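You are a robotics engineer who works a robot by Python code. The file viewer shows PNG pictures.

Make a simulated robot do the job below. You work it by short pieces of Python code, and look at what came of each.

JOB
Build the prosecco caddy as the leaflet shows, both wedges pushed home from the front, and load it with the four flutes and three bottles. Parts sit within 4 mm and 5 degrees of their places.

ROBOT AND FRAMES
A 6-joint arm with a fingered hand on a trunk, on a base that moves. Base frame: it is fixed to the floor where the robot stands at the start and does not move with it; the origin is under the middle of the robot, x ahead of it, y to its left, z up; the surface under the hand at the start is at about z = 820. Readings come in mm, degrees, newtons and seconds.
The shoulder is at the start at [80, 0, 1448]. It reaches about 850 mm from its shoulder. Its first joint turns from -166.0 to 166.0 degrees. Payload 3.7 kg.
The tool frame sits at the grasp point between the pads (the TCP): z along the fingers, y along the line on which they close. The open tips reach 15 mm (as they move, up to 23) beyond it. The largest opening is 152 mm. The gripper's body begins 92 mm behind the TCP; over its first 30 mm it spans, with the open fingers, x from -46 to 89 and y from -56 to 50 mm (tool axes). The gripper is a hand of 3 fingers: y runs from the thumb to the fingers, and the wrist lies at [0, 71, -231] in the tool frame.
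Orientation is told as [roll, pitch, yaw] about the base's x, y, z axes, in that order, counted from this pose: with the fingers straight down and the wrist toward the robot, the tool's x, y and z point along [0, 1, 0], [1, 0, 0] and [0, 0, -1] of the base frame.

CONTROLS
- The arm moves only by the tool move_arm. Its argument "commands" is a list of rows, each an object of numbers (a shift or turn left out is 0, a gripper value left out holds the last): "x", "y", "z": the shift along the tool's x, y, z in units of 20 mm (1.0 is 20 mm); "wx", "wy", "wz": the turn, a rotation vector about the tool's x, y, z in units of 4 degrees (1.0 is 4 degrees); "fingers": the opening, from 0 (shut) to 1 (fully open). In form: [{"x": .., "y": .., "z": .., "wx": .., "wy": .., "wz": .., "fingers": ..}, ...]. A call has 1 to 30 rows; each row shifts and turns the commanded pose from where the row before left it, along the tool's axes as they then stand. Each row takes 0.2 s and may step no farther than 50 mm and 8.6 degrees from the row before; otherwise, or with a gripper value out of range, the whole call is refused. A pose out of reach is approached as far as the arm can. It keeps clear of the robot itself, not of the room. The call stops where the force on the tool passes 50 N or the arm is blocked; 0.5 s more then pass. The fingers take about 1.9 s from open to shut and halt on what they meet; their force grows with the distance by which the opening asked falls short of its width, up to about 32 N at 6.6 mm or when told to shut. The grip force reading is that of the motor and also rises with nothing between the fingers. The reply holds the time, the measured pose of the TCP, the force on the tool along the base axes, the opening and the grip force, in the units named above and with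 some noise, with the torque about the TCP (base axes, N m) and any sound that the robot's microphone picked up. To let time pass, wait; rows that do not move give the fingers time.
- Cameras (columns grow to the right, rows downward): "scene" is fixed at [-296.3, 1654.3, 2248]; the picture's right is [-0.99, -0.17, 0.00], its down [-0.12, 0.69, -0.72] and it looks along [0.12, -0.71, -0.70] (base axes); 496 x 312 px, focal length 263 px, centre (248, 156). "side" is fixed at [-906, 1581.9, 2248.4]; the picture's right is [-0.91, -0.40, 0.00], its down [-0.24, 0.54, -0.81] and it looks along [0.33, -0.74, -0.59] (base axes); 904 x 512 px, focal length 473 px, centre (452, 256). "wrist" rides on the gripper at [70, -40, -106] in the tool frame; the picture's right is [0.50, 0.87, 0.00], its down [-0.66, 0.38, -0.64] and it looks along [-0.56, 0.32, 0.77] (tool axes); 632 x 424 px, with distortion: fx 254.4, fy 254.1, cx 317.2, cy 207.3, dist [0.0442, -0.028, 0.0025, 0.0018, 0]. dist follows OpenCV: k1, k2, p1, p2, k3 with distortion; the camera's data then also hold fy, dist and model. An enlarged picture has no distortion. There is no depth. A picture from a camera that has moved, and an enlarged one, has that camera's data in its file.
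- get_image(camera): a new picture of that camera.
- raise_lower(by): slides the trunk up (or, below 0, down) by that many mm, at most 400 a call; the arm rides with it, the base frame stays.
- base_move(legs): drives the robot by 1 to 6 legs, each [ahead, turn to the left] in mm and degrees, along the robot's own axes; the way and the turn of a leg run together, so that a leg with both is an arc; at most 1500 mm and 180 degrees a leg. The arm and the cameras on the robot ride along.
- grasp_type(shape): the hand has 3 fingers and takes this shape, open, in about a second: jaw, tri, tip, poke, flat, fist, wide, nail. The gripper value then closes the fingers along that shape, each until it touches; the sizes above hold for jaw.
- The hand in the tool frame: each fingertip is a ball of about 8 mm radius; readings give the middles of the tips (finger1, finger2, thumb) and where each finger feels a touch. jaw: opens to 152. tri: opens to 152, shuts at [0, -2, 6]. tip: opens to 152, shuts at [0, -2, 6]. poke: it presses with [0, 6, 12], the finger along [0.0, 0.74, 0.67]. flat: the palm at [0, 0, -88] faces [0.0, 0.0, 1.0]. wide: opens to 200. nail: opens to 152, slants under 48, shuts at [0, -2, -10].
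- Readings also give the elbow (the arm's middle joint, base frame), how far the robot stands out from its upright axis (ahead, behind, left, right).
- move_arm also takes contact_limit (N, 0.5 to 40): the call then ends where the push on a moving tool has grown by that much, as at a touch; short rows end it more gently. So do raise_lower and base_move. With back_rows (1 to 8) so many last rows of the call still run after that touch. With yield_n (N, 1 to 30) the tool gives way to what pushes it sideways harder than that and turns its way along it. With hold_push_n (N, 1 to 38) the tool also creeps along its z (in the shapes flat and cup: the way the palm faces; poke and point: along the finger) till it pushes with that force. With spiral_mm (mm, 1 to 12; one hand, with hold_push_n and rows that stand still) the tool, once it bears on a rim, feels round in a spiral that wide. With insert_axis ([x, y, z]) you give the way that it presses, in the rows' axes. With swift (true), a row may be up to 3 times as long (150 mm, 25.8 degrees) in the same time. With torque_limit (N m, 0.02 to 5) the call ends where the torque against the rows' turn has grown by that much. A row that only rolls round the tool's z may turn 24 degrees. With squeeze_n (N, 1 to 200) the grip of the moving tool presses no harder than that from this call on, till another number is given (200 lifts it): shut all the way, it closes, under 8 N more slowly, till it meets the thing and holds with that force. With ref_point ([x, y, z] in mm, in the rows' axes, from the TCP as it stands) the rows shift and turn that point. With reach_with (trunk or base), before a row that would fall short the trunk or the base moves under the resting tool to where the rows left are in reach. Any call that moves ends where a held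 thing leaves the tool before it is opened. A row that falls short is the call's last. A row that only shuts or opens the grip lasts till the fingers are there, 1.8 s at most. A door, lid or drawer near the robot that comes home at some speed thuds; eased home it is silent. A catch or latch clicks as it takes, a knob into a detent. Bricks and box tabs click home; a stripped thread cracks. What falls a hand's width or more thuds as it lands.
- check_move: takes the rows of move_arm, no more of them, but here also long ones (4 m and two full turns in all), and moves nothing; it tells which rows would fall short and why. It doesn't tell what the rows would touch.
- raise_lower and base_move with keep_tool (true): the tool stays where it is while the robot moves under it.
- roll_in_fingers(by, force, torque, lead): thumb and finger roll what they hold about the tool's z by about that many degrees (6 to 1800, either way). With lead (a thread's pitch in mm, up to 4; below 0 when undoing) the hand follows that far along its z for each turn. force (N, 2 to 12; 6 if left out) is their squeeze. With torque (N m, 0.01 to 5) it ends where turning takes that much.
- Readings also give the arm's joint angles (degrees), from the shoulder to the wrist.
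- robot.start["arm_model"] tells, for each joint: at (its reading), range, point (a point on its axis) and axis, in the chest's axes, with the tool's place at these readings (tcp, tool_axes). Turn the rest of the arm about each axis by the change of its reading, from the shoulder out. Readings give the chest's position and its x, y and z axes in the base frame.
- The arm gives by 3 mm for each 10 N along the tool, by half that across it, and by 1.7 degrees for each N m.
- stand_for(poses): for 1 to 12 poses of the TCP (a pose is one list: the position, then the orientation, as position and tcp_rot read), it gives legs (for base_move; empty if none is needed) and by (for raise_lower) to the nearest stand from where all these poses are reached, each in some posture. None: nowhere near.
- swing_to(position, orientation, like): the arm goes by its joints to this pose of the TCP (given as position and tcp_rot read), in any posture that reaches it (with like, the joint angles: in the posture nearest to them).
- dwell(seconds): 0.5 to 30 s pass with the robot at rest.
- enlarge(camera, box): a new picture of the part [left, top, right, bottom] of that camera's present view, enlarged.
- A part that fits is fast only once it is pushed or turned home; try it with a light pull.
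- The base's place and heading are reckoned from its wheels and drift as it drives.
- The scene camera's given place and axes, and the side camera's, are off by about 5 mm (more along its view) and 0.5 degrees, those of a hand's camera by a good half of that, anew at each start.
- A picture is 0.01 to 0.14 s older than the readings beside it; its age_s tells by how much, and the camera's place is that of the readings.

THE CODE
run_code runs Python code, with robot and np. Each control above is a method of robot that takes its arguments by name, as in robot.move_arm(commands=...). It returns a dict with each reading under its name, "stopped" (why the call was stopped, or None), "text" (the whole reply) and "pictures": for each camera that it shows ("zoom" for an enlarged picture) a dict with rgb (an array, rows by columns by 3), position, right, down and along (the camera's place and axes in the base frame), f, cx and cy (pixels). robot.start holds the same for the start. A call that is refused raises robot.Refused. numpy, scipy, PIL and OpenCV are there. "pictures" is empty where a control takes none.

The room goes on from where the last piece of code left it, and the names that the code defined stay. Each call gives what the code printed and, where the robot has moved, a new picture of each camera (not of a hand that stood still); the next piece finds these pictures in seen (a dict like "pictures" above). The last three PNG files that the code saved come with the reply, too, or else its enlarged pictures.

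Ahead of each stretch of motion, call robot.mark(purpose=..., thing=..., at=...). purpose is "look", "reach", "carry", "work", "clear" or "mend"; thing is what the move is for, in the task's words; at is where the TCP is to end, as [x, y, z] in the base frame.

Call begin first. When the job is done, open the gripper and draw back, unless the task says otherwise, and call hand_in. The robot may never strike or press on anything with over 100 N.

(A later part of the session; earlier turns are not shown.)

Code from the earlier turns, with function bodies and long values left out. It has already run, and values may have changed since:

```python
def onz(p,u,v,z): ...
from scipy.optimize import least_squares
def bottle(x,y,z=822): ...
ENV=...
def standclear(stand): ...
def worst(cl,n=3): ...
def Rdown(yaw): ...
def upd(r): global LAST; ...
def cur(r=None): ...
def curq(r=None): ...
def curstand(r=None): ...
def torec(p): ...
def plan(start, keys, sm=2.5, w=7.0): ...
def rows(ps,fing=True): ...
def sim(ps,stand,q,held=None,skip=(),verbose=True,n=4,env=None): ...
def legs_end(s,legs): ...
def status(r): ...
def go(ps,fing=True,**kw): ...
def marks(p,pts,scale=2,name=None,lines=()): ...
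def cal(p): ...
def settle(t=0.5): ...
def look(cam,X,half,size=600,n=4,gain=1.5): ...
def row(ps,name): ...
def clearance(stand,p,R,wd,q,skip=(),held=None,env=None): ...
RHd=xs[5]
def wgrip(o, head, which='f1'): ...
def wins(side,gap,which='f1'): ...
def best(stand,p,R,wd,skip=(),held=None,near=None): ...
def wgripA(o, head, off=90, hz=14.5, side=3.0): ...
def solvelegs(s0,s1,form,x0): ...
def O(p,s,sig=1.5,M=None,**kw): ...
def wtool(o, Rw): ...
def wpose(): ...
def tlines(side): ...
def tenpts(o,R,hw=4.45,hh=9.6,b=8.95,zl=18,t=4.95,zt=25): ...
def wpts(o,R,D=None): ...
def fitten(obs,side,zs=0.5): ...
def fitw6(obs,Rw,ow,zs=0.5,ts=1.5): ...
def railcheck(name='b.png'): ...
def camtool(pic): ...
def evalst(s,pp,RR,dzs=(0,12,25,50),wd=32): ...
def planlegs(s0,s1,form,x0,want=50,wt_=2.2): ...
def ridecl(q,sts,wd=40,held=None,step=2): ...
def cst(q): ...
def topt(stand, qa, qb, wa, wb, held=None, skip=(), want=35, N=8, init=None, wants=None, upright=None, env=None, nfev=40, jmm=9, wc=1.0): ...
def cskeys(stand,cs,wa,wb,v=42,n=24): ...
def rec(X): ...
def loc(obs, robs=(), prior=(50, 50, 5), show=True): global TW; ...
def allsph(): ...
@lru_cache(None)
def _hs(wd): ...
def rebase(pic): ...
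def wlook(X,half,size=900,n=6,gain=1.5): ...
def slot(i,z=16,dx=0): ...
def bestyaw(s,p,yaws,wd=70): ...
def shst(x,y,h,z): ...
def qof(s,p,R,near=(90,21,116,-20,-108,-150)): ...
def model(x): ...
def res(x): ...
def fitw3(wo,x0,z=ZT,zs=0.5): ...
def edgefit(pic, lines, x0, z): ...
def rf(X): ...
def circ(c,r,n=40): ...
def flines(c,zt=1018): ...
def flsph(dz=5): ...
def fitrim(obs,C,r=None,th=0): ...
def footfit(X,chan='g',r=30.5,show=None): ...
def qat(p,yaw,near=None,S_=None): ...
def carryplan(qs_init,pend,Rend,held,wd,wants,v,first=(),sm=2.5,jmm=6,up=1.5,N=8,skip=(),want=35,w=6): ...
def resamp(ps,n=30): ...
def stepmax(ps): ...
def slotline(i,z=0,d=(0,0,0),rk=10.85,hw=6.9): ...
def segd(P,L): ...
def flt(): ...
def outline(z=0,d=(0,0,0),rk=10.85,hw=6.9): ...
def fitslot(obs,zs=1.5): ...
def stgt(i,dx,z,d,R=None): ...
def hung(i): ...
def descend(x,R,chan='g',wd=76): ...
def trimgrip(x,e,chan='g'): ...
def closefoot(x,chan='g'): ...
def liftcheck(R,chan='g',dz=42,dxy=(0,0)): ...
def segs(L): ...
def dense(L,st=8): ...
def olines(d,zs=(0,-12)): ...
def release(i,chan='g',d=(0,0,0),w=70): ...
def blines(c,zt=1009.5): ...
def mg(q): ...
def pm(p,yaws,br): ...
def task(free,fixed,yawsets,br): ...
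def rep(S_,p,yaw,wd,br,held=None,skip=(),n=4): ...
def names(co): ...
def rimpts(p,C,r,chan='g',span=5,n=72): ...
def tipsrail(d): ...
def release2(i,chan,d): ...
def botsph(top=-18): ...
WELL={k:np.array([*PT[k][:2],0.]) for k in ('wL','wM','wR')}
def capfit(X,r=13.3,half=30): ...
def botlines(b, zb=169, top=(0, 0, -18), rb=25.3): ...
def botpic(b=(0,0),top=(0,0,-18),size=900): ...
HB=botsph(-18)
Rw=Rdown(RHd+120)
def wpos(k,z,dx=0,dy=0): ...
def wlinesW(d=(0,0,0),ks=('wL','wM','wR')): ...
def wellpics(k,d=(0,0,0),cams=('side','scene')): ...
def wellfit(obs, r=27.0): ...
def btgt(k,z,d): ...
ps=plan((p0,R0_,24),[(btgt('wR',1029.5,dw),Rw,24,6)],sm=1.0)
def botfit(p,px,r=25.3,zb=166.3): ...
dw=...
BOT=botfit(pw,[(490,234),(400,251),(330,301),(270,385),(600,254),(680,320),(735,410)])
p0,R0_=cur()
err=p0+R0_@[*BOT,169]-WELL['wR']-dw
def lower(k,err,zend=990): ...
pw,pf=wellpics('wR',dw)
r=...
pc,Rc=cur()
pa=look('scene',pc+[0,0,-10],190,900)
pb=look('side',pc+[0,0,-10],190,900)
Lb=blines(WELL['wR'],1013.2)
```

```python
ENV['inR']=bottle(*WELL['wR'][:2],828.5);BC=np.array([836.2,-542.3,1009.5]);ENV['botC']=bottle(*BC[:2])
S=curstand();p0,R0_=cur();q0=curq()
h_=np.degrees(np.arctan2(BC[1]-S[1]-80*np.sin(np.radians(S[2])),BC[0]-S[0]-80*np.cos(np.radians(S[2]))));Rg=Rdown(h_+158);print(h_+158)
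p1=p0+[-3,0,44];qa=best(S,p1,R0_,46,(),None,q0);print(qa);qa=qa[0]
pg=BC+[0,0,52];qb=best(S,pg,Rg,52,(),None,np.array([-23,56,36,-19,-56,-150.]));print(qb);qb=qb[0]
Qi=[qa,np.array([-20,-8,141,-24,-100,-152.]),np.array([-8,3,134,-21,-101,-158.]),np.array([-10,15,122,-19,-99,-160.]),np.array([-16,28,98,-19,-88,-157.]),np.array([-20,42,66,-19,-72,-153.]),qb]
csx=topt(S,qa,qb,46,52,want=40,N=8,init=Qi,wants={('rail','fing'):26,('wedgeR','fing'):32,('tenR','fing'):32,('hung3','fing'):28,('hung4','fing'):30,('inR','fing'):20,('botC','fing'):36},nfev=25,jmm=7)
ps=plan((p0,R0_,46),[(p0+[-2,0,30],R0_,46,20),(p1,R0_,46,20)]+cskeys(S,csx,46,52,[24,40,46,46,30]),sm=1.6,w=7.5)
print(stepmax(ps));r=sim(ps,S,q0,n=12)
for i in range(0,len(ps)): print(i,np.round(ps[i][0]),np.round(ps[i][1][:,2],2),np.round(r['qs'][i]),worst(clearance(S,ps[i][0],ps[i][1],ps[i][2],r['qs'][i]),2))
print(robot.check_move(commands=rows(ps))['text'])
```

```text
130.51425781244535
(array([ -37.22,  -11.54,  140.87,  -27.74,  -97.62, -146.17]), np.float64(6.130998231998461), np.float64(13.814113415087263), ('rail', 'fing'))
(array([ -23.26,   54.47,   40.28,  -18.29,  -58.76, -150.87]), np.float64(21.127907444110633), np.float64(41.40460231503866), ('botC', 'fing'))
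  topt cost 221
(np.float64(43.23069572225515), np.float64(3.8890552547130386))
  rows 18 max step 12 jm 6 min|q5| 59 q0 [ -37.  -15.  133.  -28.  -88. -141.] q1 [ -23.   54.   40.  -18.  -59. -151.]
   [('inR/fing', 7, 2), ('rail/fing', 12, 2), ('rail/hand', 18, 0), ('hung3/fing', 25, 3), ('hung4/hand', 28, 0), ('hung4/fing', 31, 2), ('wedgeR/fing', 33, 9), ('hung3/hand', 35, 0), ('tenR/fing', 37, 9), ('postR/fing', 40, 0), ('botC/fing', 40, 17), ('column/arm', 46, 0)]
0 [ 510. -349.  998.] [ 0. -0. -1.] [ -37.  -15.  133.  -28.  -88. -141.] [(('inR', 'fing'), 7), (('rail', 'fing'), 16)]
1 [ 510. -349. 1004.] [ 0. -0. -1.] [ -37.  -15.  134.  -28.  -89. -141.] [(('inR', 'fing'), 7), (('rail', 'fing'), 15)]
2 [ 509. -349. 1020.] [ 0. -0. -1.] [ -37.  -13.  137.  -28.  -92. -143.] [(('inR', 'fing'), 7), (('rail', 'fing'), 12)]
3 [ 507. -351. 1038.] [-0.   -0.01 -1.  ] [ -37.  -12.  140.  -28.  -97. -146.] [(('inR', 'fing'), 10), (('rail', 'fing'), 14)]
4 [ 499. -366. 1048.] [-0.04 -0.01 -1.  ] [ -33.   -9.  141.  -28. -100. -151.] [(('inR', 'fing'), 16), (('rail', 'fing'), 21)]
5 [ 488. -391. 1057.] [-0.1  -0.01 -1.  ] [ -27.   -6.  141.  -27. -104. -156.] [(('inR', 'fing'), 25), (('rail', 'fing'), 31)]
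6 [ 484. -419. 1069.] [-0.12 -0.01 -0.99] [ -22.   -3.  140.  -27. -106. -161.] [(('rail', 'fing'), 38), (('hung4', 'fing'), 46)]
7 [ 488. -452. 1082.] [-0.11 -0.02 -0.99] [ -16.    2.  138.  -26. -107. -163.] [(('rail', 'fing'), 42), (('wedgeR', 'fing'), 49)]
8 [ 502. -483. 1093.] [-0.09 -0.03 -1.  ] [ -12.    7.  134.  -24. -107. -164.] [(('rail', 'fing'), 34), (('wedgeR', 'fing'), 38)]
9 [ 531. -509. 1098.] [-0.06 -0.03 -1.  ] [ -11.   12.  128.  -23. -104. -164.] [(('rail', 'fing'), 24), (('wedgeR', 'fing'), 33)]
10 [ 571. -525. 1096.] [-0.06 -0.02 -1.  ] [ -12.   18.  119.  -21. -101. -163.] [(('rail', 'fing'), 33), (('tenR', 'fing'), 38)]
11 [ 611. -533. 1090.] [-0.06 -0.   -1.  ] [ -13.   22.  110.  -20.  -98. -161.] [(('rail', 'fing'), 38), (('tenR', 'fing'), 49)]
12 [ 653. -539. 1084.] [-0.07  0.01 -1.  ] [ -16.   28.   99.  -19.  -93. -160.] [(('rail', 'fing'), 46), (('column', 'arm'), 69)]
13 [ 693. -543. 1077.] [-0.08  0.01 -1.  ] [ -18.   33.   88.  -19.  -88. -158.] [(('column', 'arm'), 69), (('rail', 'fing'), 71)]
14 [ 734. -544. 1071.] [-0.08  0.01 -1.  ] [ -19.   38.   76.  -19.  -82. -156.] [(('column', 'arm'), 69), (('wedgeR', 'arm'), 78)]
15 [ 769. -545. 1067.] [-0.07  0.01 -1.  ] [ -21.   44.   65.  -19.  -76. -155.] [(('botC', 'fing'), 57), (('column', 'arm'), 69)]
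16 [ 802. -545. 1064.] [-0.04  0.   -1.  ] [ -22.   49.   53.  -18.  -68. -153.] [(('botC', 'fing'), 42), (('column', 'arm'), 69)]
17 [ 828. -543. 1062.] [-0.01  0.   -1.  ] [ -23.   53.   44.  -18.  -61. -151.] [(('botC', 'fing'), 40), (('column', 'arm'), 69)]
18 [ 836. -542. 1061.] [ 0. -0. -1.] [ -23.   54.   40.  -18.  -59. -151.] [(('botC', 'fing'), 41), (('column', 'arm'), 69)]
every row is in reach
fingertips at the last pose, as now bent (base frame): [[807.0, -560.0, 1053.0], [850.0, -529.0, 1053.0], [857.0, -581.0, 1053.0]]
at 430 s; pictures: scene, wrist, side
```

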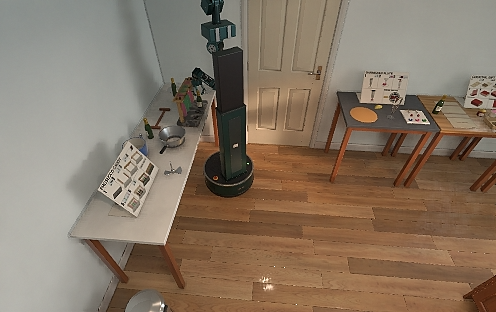

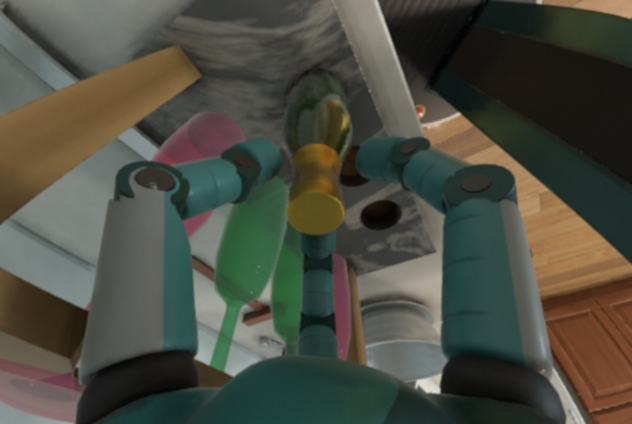

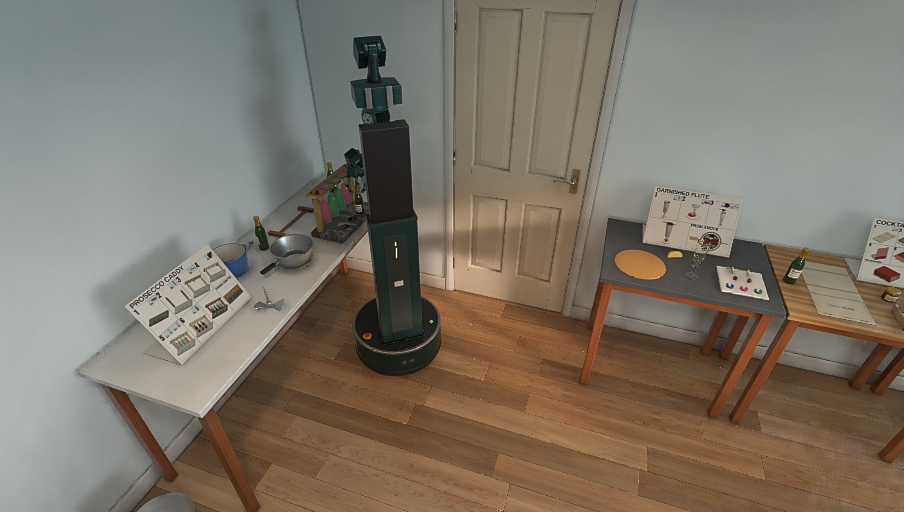

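```python
robot.mark(purpose='reach',thing='bottle',at=torec([BC[0],BC[1],992]))
rr=go(ps);settle()
xb,im=capfit(BC);pa=look('scene',WELL['wR']+[0,0,950],150,700)
row([im,marks(pa,{},1,None,blines(WELL['wR'],1015.7)+[outline(0)])],'a.png')
```

```text
stop: None | p [ 836.6 -542.6 1060.8] rot [  0.3  -0.3 130.3] w 52.7 g 0.0 F [-0.7, -0.5, 0.0] T [0.0, -0.02, 0.05] q [ -23.   55.   38.  -19.  -58. -150.] stand [ 227.1 -193.5  -48.1 1475. ]
  err [ 0.4 -0.4 -0.6] [ 0.   0.4 -0.3]
stop: None | p [ 836.4 -542.7 1060.4] rot [  0.2  -0.2 130.3] w 52.7 g 0.0 F [-0.9, -0.9, -0.3] T [-0.02, 0.0, 0.02] q [ -23.   55.   39.  -19.  -58. -150.] stand [ 227.1 -193.6  -48.1 1475. ]
cap [ 836.8 -541.4 1009.5] n 57 e 0.14 in tool [-1.3  0.6 50.9]
at 435 s; pictures: scene, wrist, side, a.png
```

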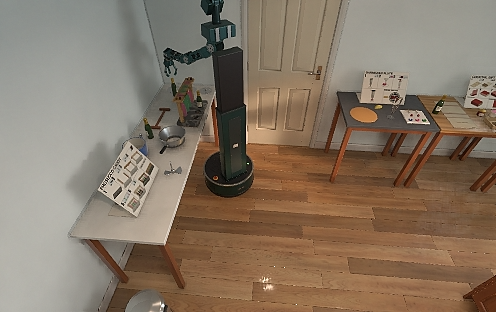

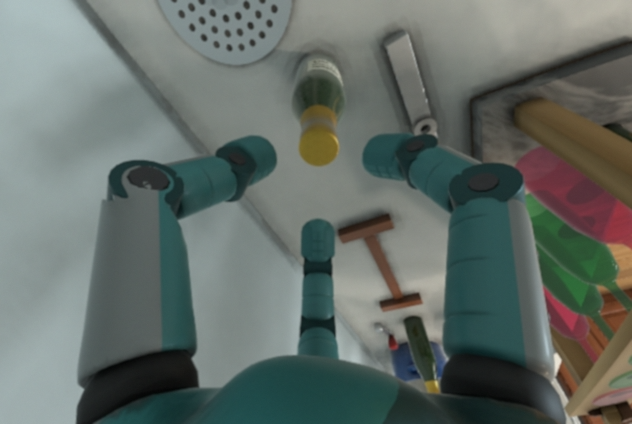

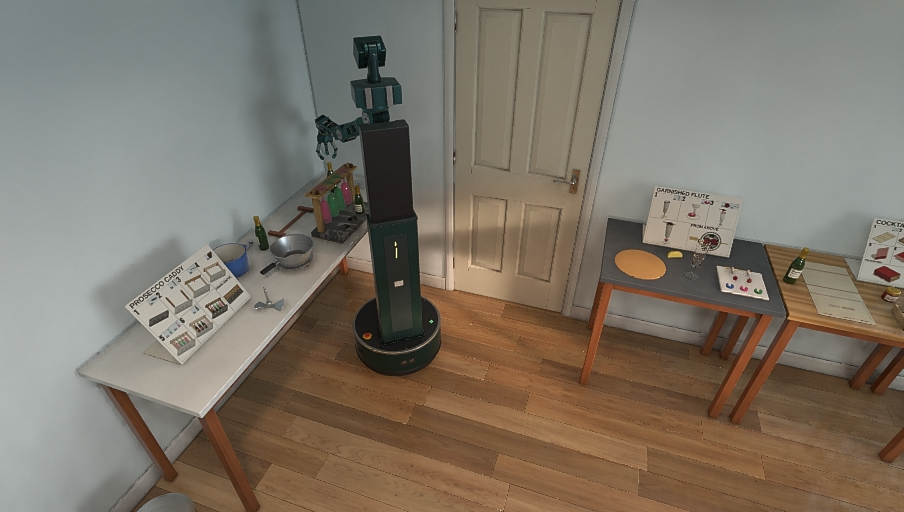

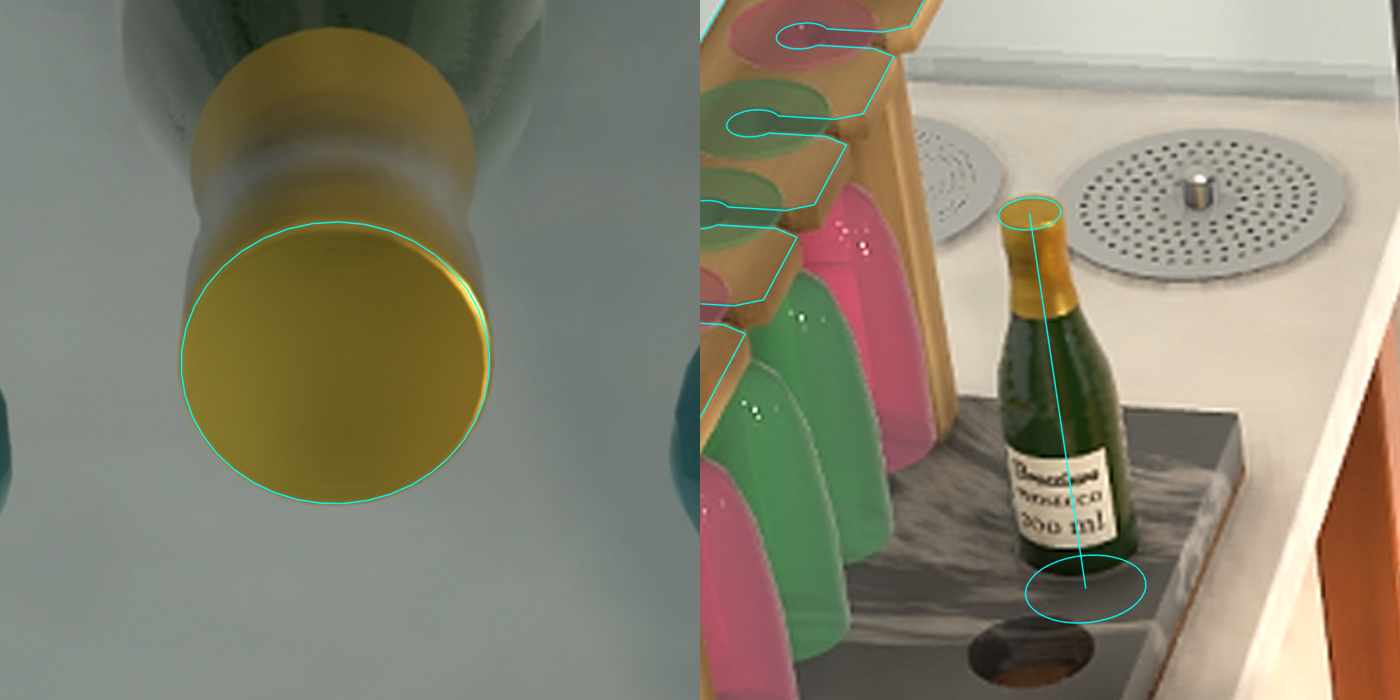

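```python
def pickbottle(xb,dest):
    pc,Rc=cur();dz=pc[2]-992.3;z0=curstand()[3]
    r=upd(robot.raise_lower(by=-float(dz)));status(r);settle()
    x2,im=capfit(xb,half=24);pc,Rc=cur();e=Rc.T@(x2-pc)
    if np.hypot(e[0],e[1])>3: return None,im
    r=upd(robot.move_arm(commands=[{'fingers':40/152},{'fingers':31/152},{'fingers':0.0}],squeeze_n=20));r=settle(0.6);print(r.get('touch'),r['fingertips'],r['mean force'])
    if not (r.get('touch') and all(t is not None for t in r['touch']) and 20<r['width']<38): return None,im
    robot.mark(purpose='carry',thing='bottle',at=torec(WELL[dest]+[0,0,998]))
    r=upd(robot.raise_lower(by=float(1476-curstand()[3])));status(r);r=settle();print(r.get('touch'),r['mean force'])
    pc,Rc=cur();xc,imc=capfit(pc+Rc@[0,0,-18.0],half=24)
    return e,Rc.T@(xc-pc)
e,TOP=pickbottle(xb,'wM');print(e,TOP if e is not None else '')
if e is not None:
    BOT=e[:2].copy();pb1,im1=botpic(BOT,TOP);pc,Rc=cur();pa=look('scene',pc-[0,0,70],130,900)
    row([im1,marks(pa,{},1,None,botlines(BOT,169,TOP))],'a.png')
```

```text
stop: None | p [ 837.7 -541.6  992.1] rot [  0.2  -0.1 130.4] w 52.7 g 0.0 F [-0.5, -0.1, -0.3] T [0.02, 0.02, -0.01] q [ -23.   55.   39.  -19.  -58. -150.] stand [ 227.3 -193.3  -48.1 1405.7]
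stop: None | p [ 837.5 -541.8  992. ] rot [  0.2  -0.2 130.4] w 52.7 g 0.1 F [0.4, 0.7, 0.0] T [-0.03, -0.01, 0.04] q [ -23.   55.   39.  -19.  -58. -150.] stand [ 227.4 -193.4  -48.1 1405.8]
cap [ 837.7 -540.4 1009.5] n 53 e 0.15 in tool [ -1.    1.  -17.5]
stop: None | p [ 837.4 -541.7  991.8] rot [  0.2  -0.2 130.4] w 33.0 g 20.5 F [0.4, 0.3, 0.3] T [0.01, 0.02, -0.01] q [ -23.   55.   39.  -19.  -58. -150.] stand [ 227.4 -193.3  -48.1 1405.7]
[[11.8, 5.6, 4.3], [-11.8, 5.8, 3.8], [0.9, -14.9, 3.8]] [[16.1, 9.6, 4.3], [-16.1, 9.1, 3.1], [0.0, -20.9, 3.9]] [-0.23, 0.2, -0.5]
stop: None | p [ 837.5 -541.6 1060.9] rot [  0.2  -0.2 130.4] w 32.4 g 19.5 F [-0.6, 0.7, -3.5] T [-0.01, -0.02, 0.04] q [ -23.   55.   39.  -19.  -58. -150.] stand [ 228.3 -191.8  -48.1 1476.5]
stop: None | p [ 837.6 -541.7 1061.2] rot [  0.2  -0.2 130.4] w 32.3 g 19.9 F [-0.9, -0.1, -5.5] T [0.03, 0.04, -0.01] q [ -23.   55.   39.  -19.  -58. -150.] stand [ 228.4 -191.8  -48.1 1476.5]
[[12.8, 5.8, 4.4], [-11.9, 6.3, 3.8], [1.1, -15.2, 3.9]] [0.31, 0.17, -4.24]
cap [ 839.2 -541.3 1079.2] n 51 e 0.15 in tool [ -1.4  -0.7 -18. ]
[ -0.96   0.99 -17.5 ] [ -1.44  -0.74 -18.01]
at 441 s; pictures: scene, wrist, side, a.png
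```

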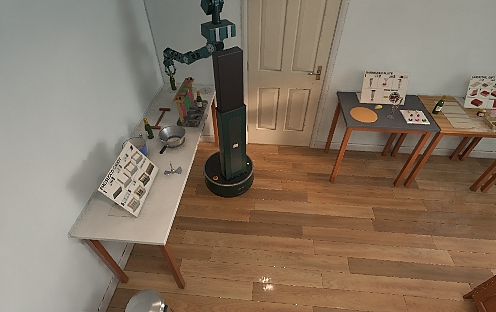

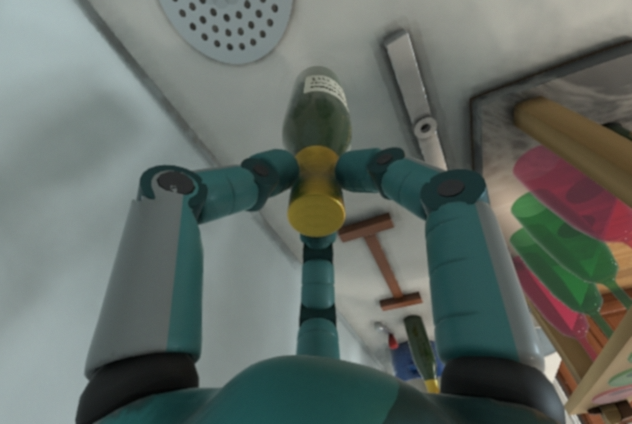

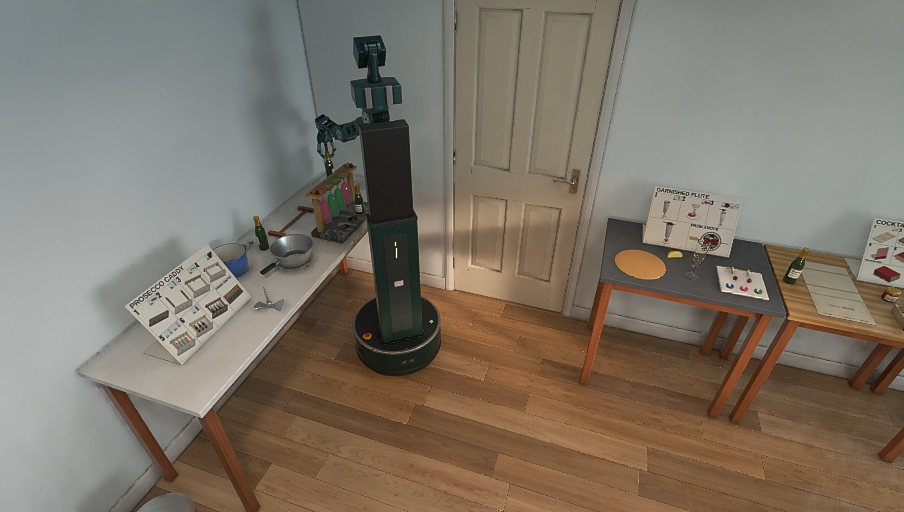

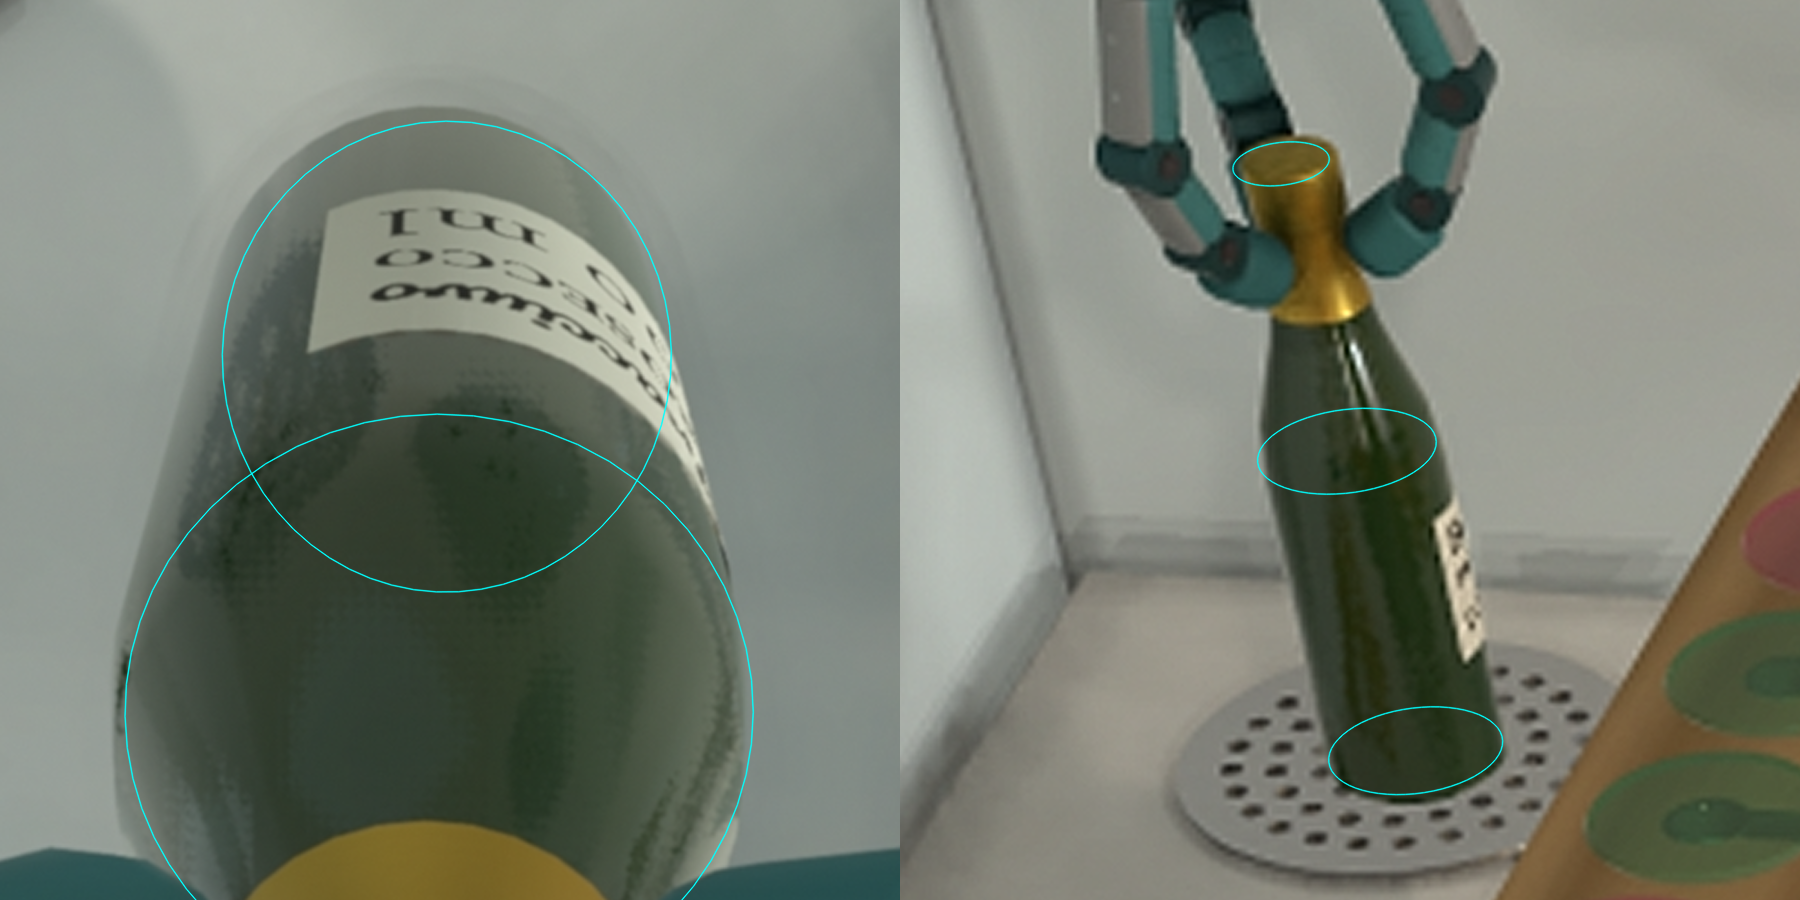

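```python
print(list(ENV.keys()))
print(curstand(), cur(), curq())
```

```text
['table', 'wall', 'wallR', 'legs', 'bin', 'leaflet', 'mill', 'pot', 'crank', 'blade', 'plate', 'bar', 'discs', 'botA', 'botC', 'postL', 'postR', 'rests', 'rail', 'tenL', 'tenR', 'wedgeR', 'wedgeL', 'hung3', 'hung2', 'hung1', 'hung4', 'inR']
(np.float64(228.4011333243975), np.float64(-191.81577689031855), np.float64(-48.05435337989964), np.float64(1476.5)) (array([ 837.57, -541.66, 1061.2 ]), array([[-0.76, -0.65, -0.  ],
       [-0.65,  0.76,  0.  ],
       [ 0.  ,  0.  , -1.  ]])) [ -23.3   55.    39.1  -18.7  -58.4 -150.3]
at 441 s; pictures: none, as the robot has not moved
```

```python
p1=look('side',np.array([600,-200,900.]),520,1000);p2=look('scene',np.array([600,-200,900.]),520,1000)
row([p1['rgb'],p2['rgb']],'a.png')
```

```text
at 441 s; pictures: a.png
```

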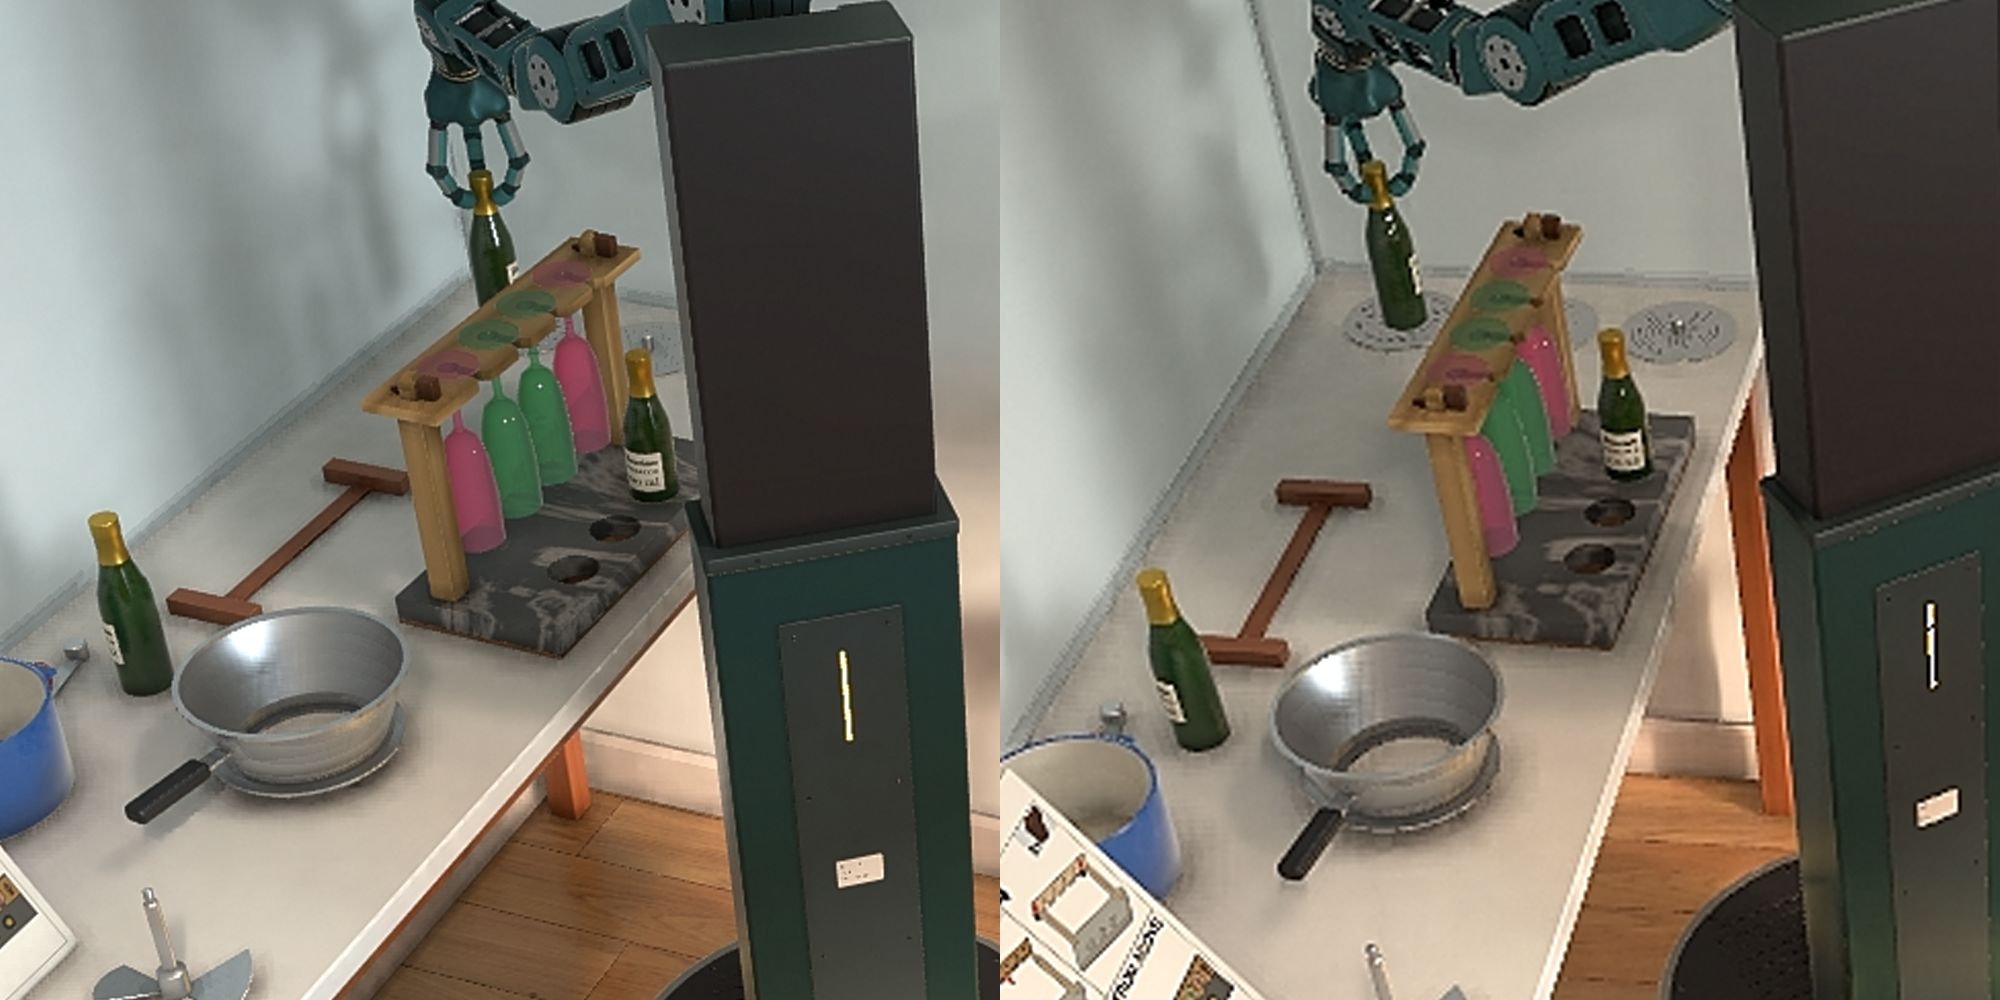

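```python
ENV.pop('botC',None)
S0=curstand();q0=curq()
skb=[('botA','hand'),('botA','held'),('botA','fingers')]
for S in [shst(215,-92,-62,1476),shst(220,-100,-60,1476),shst(225,-95,-56,1476),shst(212,-85,-66,1476)]:
    print('stand',np.round(S),'clear',round(standclear(S)))
    for k in ('wM','wL'):
        for z in (1038,996):
            rep(S,wpos(k,z),RHd+120,24,-1,HB,('plate',),3)
    for z,yw in ((1061,178),(1061,170),(1105,175)):
        rep(S,[801,124,z],yw,52,-1,None,('botA',),3)
```

```text
stand [ 177.  -21.  -62. 1476.] clear 171
   [ 507. -263. 1038.] 123 [ -38.    2.  125.  -20.  -92. -155.] jm 17 [(('rail', 'fing'), 10), (('hung3', 'fing'), 22), (('hung2', 'fing'), 23)]
   [ 507. -263.  996.] 123 [ -38.   -1.  119.  -21.  -83. -151.] jm 21 [(('table', 'held'), 4), (('rail', 'hand'), 15), (('rail', 'fing'), 16)]
   [ 502. -178. 1038.] 123 [ -56.   -2.  130.  -30.  -99. -142.] jm 17 [(('rail', 'fing'), 10), (('hung2', 'fing'), 21), (('hung1', 'fing'), 28)]
   [ 502. -178.  996.] 123 [ -56.   -5.  124.  -30.  -90. -137.] jm 23 [(('table', 'held'), 4), (('rail', 'hand'), 15), (('rail', 'fing'), 17)]
   [ 801  124 1061] 178 [ -85.   54.   42.  -18.  -59. -151.] jm 21 [(('column', 'arm'), 69), (('wall', 'fing'), 111), (('wall', 'hand'), 131)]
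   [ 801  124 1061] 170 [ -86.   56.   38.  -24.  -61. -140.] jm 32 [(('column', 'arm'), 69), (('wall', 'fing'), 112), (('wall', 'hand'), 135)]
   [ 801  124 1105] 175 [ -85.   55.   49.  -19.  -68. -150.] jm 22 [(('column', 'arm'), 69), (('wall', 'fing'), 111), (('wall', 'hand'), 135)]
stand [ 180.  -31.  -60. 1476.] clear 174
   [ 507. -263. 1038.] 123 [ -37.    1.  127.  -21.  -93. -154.] jm 18 [(('rail', 'fing'), 10), (('hung3', 'fing'), 22), (('hung2', 'fing'), 23)]
   [ 507. -263.  996.] 123 [ -37.   -2.  120.  -21.  -84. -150.] jm 22 [(('table', 'held'), 4), (('rail', 'hand'), 15), (('rail', 'fing'), 16)]
   [ 502. -178. 1038.] 123 [ -56.   -3.  131.  -31. -100. -141.] jm 16 [(('rail', 'fing'), 10), (('hung2', 'fing'), 21), (('hung1', 'fing'), 28)]
   [ 502. -178.  996.] 123 [ -56.   -6.  125.  -31.  -91. -136.] jm 22 [(('table', 'held'), 4), (('rail', 'hand'), 15), (('rail', 'fing'), 17)]
   [ 801  124 1061] 178 [ -84.   53.   43.  -19.  -60. -150.] jm 22 [(('column', 'arm'), 69), (('wall', 'fing'), 111), (('wall', 'hand'), 131)]
   [ 801  124 1061] 170 [ -85.   55.   39.  -25.  -62. -140.] jm 32 [(('column', 'arm'), 69), (('wall', 'fing'), 112), (('wall', 'hand'), 135)]
   [ 801  124 1105] 175 [ -84.   54.   50.  -20.  -69. -150.] jm 22 [(('column', 'arm'), 69), (('wall', 'fing'), 111), (('wall', 'hand'), 135)]
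stand [ 180.  -29.  -56. 1476.] clear 182
   [ 507. -263. 1038.] 123 [ -32.    1.  127.  -20.  -93. -155.] jm 17 [(('rail', 'fing'), 10), (('hung3', 'fing'), 22), (('hung2', 'fing'), 23)]
   [ 507. -263.  996.] 123 [ -32.   -3.  121.  -20.  -83. -151.] jm 21 [(('table', 'held'), 4), (('rail', 'hand'), 15), (('rail', 'fing'), 16)]
   [ 502. -178. 1038.] 123 [ -50.   -4.  132.  -30.  -99. -142.] jm 15 [(('rail', 'fing'), 10), (('hung2', 'fing'), 21), (('hung1', 'fing'), 28)]
   [ 502. -178.  996.] 123 [ -50.   -7.  126.  -30.  -90. -137.] jm 21 [(('table', 'held'), 4), (('rail', 'hand'), 15), (('rail', 'fing'), 17)]
   [ 801  124 1061] 178 [ -80.   51.   47.  -18.  -62. -151.] jm 21 [(('column', 'arm'), 69), (('wall', 'fing'), 111), (('wall', 'hand'), 131)]
   [ 801  124 1061] 170 [ -81.   53.   44.  -24.  -64. -141.] jm 31 [(('column', 'arm'), 69), (('wall', 'fing'), 112), (('wall', 'hand'), 135)]
   [ 801  124 1105] 175 [ -80.   53.   54.  -19.  -71. -150.] jm 22 [(('column', 'arm'), 69), (('wall', 'fing'), 111), (('wall', 'hand'), 135)]
stand [ 179.  -12.  -66. 1476.] clear 160
   [ 507. -263. 1038.] 123 [ -41.    3.  124.  -20.  -92. -155.] jm 17 [(('rail', 'fing'), 10), (('hung3', 'fing'), 22), (('hung2', 'fing'), 23)]
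   [ 507. -263.  996.] 123 [ -41.    0.  118.  -20.  -83. -152.] jm 20 [(('table', 'held'), 4), (('rail', 'hand'), 15), (('rail', 'fing'), 16)]
   [ 502. -178. 1038.] 123 [ -58.   -1.  130.  -29.  -98. -143.] jm 17 [(('rail', 'fing'), 10), (('hung2', 'fing'), 21), (('hung1', 'fing'), 28)]
   [ 502. -178.  996.] 123 [ -58.   -5.  123.  -29.  -90. -138.] jm 24 [(('table', 'held'), 4), (('rail', 'hand'), 15), (('rail', 'fing'), 17)]
   [ 801  124 1061] 178 [ -88.   54.   42.  -18.  -59. -152.] jm 20 [(('column', 'arm'), 69), (('wall', 'fing'), 111), (('wall', 'hand'), 131)]
   [ 801  124 1061] 170 [ -89.   55.   38.  -24.  -60. -141.] jm 31 [(('column', 'arm'), 69), (('wall', 'fing'), 112), (('wall', 'hand'), 135)]
   [ 801  124 1105] 175 [ -89.   55.   49.  -19.  -68. -151.] jm 21 [(('column', 'arm'), 69), (('wall', 'fing'), 111), (('wall', 'hand'), 135)]
at 441 s; pictures: none, as the robot has not moved
```

```python
def shof(s): return np.array([s[0]+80*np.cos(np.radians(s[2])),s[1]+80*np.sin(np.radians(s[2]))])
print('H3 clear',standclear(S0))
for L in ([[0,-35],[-180,0]],[[-30,-40],[-152,0]],[[-20,-38],[-160,0]],[[-50,-45],[-135,0]],[[0,-38],[-175,8]]):
    sts=legs_end(S0,L);S=sts[-1];sh=shof(S)
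    print(L,'stand',np.round(S),'sh',np.round(sh),'dA',round(np.linalg.norm(sh-[801,124])),'clear',round(min(standclear(s) for s in sts)))
    rep(S,wpos('wM',1038),RHd+120,24,-1,HB,('plate',),3)
    rep(S,wpos('wL',1038),RHd+120,24,-1,HB,('plate',),3)
    rep(S,[801,124,1061],176,52,-1,None,('botA',),3)
    for yw in (85,95,105):
        rep(S0,[490,-510,1055],yw,24,-1,HB,(),3);rep(S,[490,-510,1055],yw,24,-1,HB,(),3)
```

```text
H3 clear 165.76479039656084
[[0, -35], [-180, 0]] stand [ 207.  -13.  -83. 1476.] sh [216. -93.] dA 624 clear 91
   [ 507. -263. 1038.] 123 [ -59.    2.  126.  -20.  -92. -155.] jm 17 [(('rail', 'fing'), 10), (('hung3', 'fing'), 22), (('hung2', 'fing'), 23)]
   [ 502. -178. 1038.] 123 [ -77.   -2.  131.  -30.  -99. -142.] jm 16 [(('rail', 'fing'), 10), (('hung2', 'fing'), 21), (('hung1', 'fing'), 28)]
   [ 801  124 1061] 176 [-106.   54.   41.  -20.  -60. -148.] jm 24 [(('column', 'arm'), 57), (('wall', 'fing'), 111), (('wall', 'hand'), 134)]
   [ 490 -510 1055] 85 [  -7.    5.  126.  -32. -103. -142.] jm 13 [(('rail', 'fing'), 31), (('plate', 'held'), 45), (('wedgeR', 'fing'), 53)]
   [ 490 -510 1055] 85 [ -32.   29.   88.  -26.  -87. -142.] jm 29 [(('rail', 'fing'), 31), (('plate', 'held'), 45), (('wedgeR', 'fing'), 53)]
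   [ 490 -510 1055] 95 [  -5.    4.  128.  -26.  -99. -150.] jm 17 [(('rail', 'fing'), 29), (('plate', 'held'), 45), (('wedgeR', 'fing'), 50)]
   [ 490 -510 1055] 95 [ -31.   28.   90.  -20.  -84. -152.] jm 20 [(('rail', 'fing'), 29), (('plate', 'held'), 45), (('wedgeR', 'fing'), 50)]
   [ 490 -510 1055] 105 [  -3.    3.  129.  -19.  -95. -158.] jm 14 [(('rail', 'fing'), 32), (('plate', 'held'), 45), (('wedgeR', 'fing'), 50)]
   [ 490 -510 1055] 105 [ -29.   27.   92.  -14.  -81. -161.] jm 11 [(('rail', 'fing'), 32), (('plate', 'held'), 45), (('wedgeR', 'fing'), 50)]
[[-30, -40], [-152, 0]] stand [ 212.  -13.  -88. 1476.] sh [215. -93.] dA 625 clear 82
   [ 507. -263. 1038.] 123 [ -64.    2.  125.  -20.  -92. -154.] jm 18 [(('rail', 'fing'), 10), (('hung3', 'fing'), 22), (('hung2', 'fing'), 23)]
   [ 502. -178. 1038.] 123 [ -82.   -2.  130.  -30.  -99. -142.] jm 17 [(('rail', 'fing'), 10), (('hung2', 'fing'), 21), (('hung1', 'fing'), 28)]
   [ 801  124 1061] 176 [-111.   54.   41.  -20.  -60. -148.] jm 24 [(('column', 'arm'), 47), (('wall', 'fing'), 111), (('wall', 'hand'), 134)]
   [ 490 -510 1055] 85 [  -7.    5.  126.  -32. -103. -142.] jm 13 [(('rail', 'fing'), 31), (('plate', 'held'), 45), (('wedgeR', 'fing'), 53)]
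   [ 490 -510 1055] 85 [ -37.   29.   88.  -27.  -87. -142.] jm 29 [(('rail', 'fing'), 31), (('plate', 'held'), 45), (('wedgeR', 'fing'), 53)]
   [ 490 -510 1055] 95 [  -5.    4.  128.  -26.  -99. -150.] jm 17 [(('rail', 'fing'), 29), (('plate', 'held'), 45), (('wedgeR', 'fing'), 50)]
   [ 490 -510 1055] 95 [ -36.   28.   90.  -20.  -84. -151.] jm 21 [(('rail', 'fing'), 29), (('plate', 'held'), 45), (('wedgeR', 'fing'), 50)]
   [ 490 -510 1055] 105 [  -3.    3.  129.  -19.  -95. -158.] jm 14 [(('rail', 'fing'), 32), (('plate', 'held'), 45), (('wedgeR', 'fing'), 50)]
   [ 490 -510 1055] 105 [ -34.   27.   92.  -14.  -81. -161.] jm 11 [(('rail', 'fing'), 32), (('plate', 'held'), 45), (('wedgeR', 'fing'), 50)]
[[-20, -38], [-160, 0]] stand [ 210.  -14.  -86. 1476.] sh [215. -94.] dA 625 clear 88
   [ 507. -263. 1038.] 123 [ -63.    2.  126.  -21.  -92. -154.] jm 18 [(('rail', 'fing'), 10), (('hung3', 'fing'), 22), (('hung2', 'fing'), 23)]
   [ 502. -178. 1038.] 123 [ -80.   -2.  130.  -30.  -99. -142.] jm 17 [(('rail', 'fing'), 10), (('hung2', 'fing'), 21), (('hung1', 'fing'), 28)]
   [ 801  124 1061] 176 [-109.   54.   40.  -20.  -59. -148.] jm 24 [(('column', 'arm'), 50), (('wall', 'fing'), 111), (('wall', 'hand'), 134)]
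   [ 490 -510 1055] 85 [  -7.    5.  126.  -32. -103. -142.] jm 13 [(('rail', 'fing'), 31), (('plate', 'held'), 45), (('wedgeR', 'fing'), 53)]
   [ 490 -510 1055] 85 [ -35.   29.   88.  -27.  -87. -142.] jm 29 [(('rail', 'fing'), 31), (('plate', 'held'), 45), (('wedgeR', 'fing'), 53)]
   [ 490 -510 1055] 95 [  -5.    4.  128.  -26.  -99. -150.] jm 17 [(('rail', 'fing'), 29), (('plate', 'held'), 45), (('wedgeR', 'fing'), 50)]
   [ 490 -510 1055] 95 [ -34.   28.   91.  -21.  -84. -151.] jm 21 [(('rail', 'fing'), 29), (('plate', 'held'), 45), (('wedgeR', 'fing'), 50)]
   [ 490 -510 1055] 105 [  -3.    3.  129.  -19.  -95. -158.] jm 14 [(('rail', 'fing'), 32), (('plate', 'held'), 45), (('wedgeR', 'fing'), 50)]
   [ 490 -510 1055] 105 [ -32.   27.   92.  -14.  -81. -161.] jm 11 [(('rail', 'fing'), 32), (('plate', 'held'), 45), (('wedgeR', 'fing'), 50)]
[[-50, -45], [-135, 0]] stand [ 219.  -11.  -93. 1476.] sh [215. -91.] dA 624 clear 65
   [ 507. -263. 1038.] 123 [ -69.    2.  125.  -20.  -92. -155.] jm 17 [(('rail', 'fing'), 10), (('hung3', 'fing'), 22), (('hung2', 'fing'), 23)]
   [ 502. -178. 1038.] 123 [ -87.   -2.  130.  -30.  -99. -142.] jm 17 [(('rail', 'fing'), 10), (('hung2', 'fing'), 21), (('hung1', 'fing'), 28)]
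   [ 801  124 1061] 176 [-116.   54.   41.  -20.  -60. -148.] jm 24 [(('column', 'arm'), 34), (('wall', 'fing'), 111), (('wall', 'hand'), 134)]
   [ 490 -510 1055] 85 [  -7.    5.  126.  -32. -103. -142.] jm 13 [(('rail', 'fing'), 31), (('plate', 'held'), 45), (('wedgeR', 'fing'), 53)]
   [ 490 -510 1055] 85 [ -42.   30.   88.  -26.  -86. -142.] jm 29 [(('rail', 'fing'), 31), (('plate', 'held'), 45), (('wedgeR', 'fing'), 53)]
   [ 490 -510 1055] 95 [  -5.    4.  128.  -26.  -99. -150.] jm 17 [(('rail', 'fing'), 29), (('plate', 'held'), 45), (('wedgeR', 'fing'), 50)]
   [ 490 -510 1055] 95 [ -41.   28.   90.  -20.  -83. -151.] jm 21 [(('rail', 'fing'), 29), (('plate', 'held'), 45), (('wedgeR', 'fing'), 50)]
   [ 490 -510 1055] 105 [  -3.    3.  129.  -19.  -95. -158.] jm 14 [(('rail', 'fing'), 32), (('plate', 'held'), 45), (('wedgeR', 'fing'), 50)]
   [ 490 -510 1055] 105 [ -39.   27.   91.  -14.  -81. -161.] jm 11 [(('rail', 'fing'), 32), (('plate', 'held'), 45), (('wedgeR', 'fing'), 50)]
[[0, -38], [-175, 8]] stand [ 204.  -19.  -78. 1476.] sh [221. -97.] dA 621 clear 85
   [ 507. -263. 1038.] 123 [ -55.    1.  127.  -21.  -93. -154.] jm 18 [(('rail', 'fing'), 10), (('hung3', 'fing'), 22), (('hung2', 'fing'), 23)]
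   [ 502. -178. 1038.] 123 [ -73.   -3.  131.  -31.  -99. -142.] jm 16 [(('rail', 'fing'), 10), (('hung2', 'fing'), 21), (('hung1', 'fing'), 28)]
   [ 801  124 1061] 176 [-102.   53.   43.  -20.  -61. -148.] jm 24 [(('column', 'arm'), 66), (('wall', 'fing'), 111), (('wall', 'hand'), 134)]
   [ 490 -510 1055] 85 [  -7.    5.  126.  -32. -103. -142.] jm 13 [(('rail', 'fing'), 31), (('plate', 'held'), 45), (('wedgeR', 'fing'), 53)]
   [ 490 -510 1055] 85 [ -27.   28.   90.  -26.  -87. -142.] jm 28 [(('rail', 'fing'), 31), (('plate', 'held'), 45), (('wedgeR', 'fing'), 53)]
   [ 490 -510 1055] 95 [  -5.    4.  128.  -26.  -99. -150.] jm 17 [(('rail', 'fing'), 29), (('plate', 'held'), 45), (('wedgeR', 'fing'), 50)]
   [ 490 -510 1055] 95 [ -26.   27.   92.  -20.  -84. -152.] jm 20 [(('rail', 'fing'), 29), (('plate', 'held'), 45), (('wedgeR', 'fing'), 50)]
   [ 490 -510 1055] 105 [  -3.    3.  129.  -19.  -95. -158.] jm 14 [(('rail', 'fing'), 32), (('plate', 'held'), 45), (('wedgeR', 'fing'), 50)]
   [ 490 -510 1055] 105 [ -24.   26.   94.  -13.  -82. -162.] jm 10 [(('rail', 'fing'), 32), (('plate', 'held'), 45), (('wedgeR', 'fing'), 50)]
at 441 s; pictures: none, as the robot has not moved
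```

```python
P1=np.array([462,-500,1055.]);R1=Rdown(92)
qi=[best(S0,np.array(p,float),Rdown(y),24,(),HB,q0)[0] for p,y in (([730,-570,1058],118),([620,-580,1056],105),([520,-555,1055],95),(P1,92))]
print(np.round(qi))
wants={('table','held'):40,('plate','held'):25,('bar','held'):30,('discs','held'):30}
ps,sr=carryplan(qi,P1,R1,HB,24,wants,[30,38,38,26],want=45,jmm=12)
print(np.round([p[0] for p in ps]));print(stepmax(ps))
print('tilt',np.round(max(np.degrees(np.arccos(-p[1][2,2])) for p in ps),1))
L=[[0,-37],[-178,2]];sts=legs_end(S0,L);print(np.round(sts[-1]),np.round(shof(sts[-1])))
_=sim([(P1,R1,24)]*len(sts),sts,sr['q'],held=HB,n=6)
```

```text
[[ -16.   37.   75.  -19.  -77. -151.]
 [  -9.   24.   98.  -22.  -88. -150.]
 [  -3.   12.  117.  -24.  -95. -150.]
 [  -3.   -0.  132.  -26. -100. -149.]]
  topt cost 114
  rows 15 max step 11 jm 15 min|q5| 58 q0 [ -23.   55.   39.  -19.  -58. -151.] q1 [  -3.   -0.  132.  -26. -100. -149.]
   [('plate/held', 40, 15), ('rail/fing', 43, 12), ('bar/held', 44, 4), ('discs/held', 54, 5), ('wedgeR/fing', 63, 12), ('table/held', 63, 15), ('tenR/fing', 66, 10), ('column/arm', 69, 0), ('postR/fing', 71, 11), ('wedgeR/arm', 72, 5)]
[[ 838. -542. 1061.]
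 [ 832. -543. 1061.]
 [ 815. -546. 1060.]
 [ 786. -551. 1060.]
 [ 755. -554. 1060.]
 [ 721. -556. 1061.]
 [ 688. -557. 1062.]
 [ 652. -556. 1063.]
 [ 618. -555. 1065.]
 [ 582. -552. 1066.]
 [ 550. -548. 1066.]
 [ 518. -540. 1065.]
 [ 494. -528. 1063.]
 [ 474. -513. 1059.]
 [ 465. -503. 1056.]
 [ 462. -500. 1055.]]
(np.float64(35.91726389685978), np.float64(4.271531019579626))
tilt 0.3
[ 210.  -15.  -83. 1476.] [220. -94.]
  rows 11 max step 8 jm 13 min|q5| 87 q0 [ -10.    0.  132.  -27. -100. -148.] q1 [ -29.   24.   98.  -21.  -87. -152.]
   [('plate/held', 40, 0), ('rail/fing', 50, 0), ('table/held', 64, 0), ('wedgeR/fing', 67, 0), ('column/arm', 69, 1), ('postR/fing', 82, 0)]
at 441 s; pictures: none, as the robot has not moved
```

```python
robot.mark(purpose='carry',thing='bottle',at=torec(WELL['wM']+[0,0,998]))
r=go(ps,fing=False);r=settle();print(r.get('touch'),r['mean force'],curq())
```

```text
stop: None | p [ 461.7 -499.9 1053.7] rot [ 0.   0.1 92.2] w 32.2 g 19.9 F [0.0, 0.6, -4.0] T [0.03, -0.04, -0.03] q [  -3.   -0.  132.  -26.  -99. -149.] stand [ 228.  -192.1  -48.1 1476.5]
  err [-0.3  0.1 -1.3] [-0.1 -0.   0.2]
stop: None | p [ 461.8 -499.8 1053.7] rot [ 0.   0.  92.2] w 32.2 g 20.8 F [-0.9, 0.5, -3.0] T [0.02, 0.02, 0.02] q [  -3.   -0.  132.  -26.  -99. -149.] stand [ 228.  -192.   -48.1 1476.5]
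[[12.0, 6.0, 3.8], [-12.3, 5.2, 4.3], [2.0, -16.2, 4.0]] [-0.05, -0.01, -4.03] [  -3.3   -0.3  132.3  -26.5  -99.2 -148.9]
at 445 s; pictures: scene, wrist, side
```

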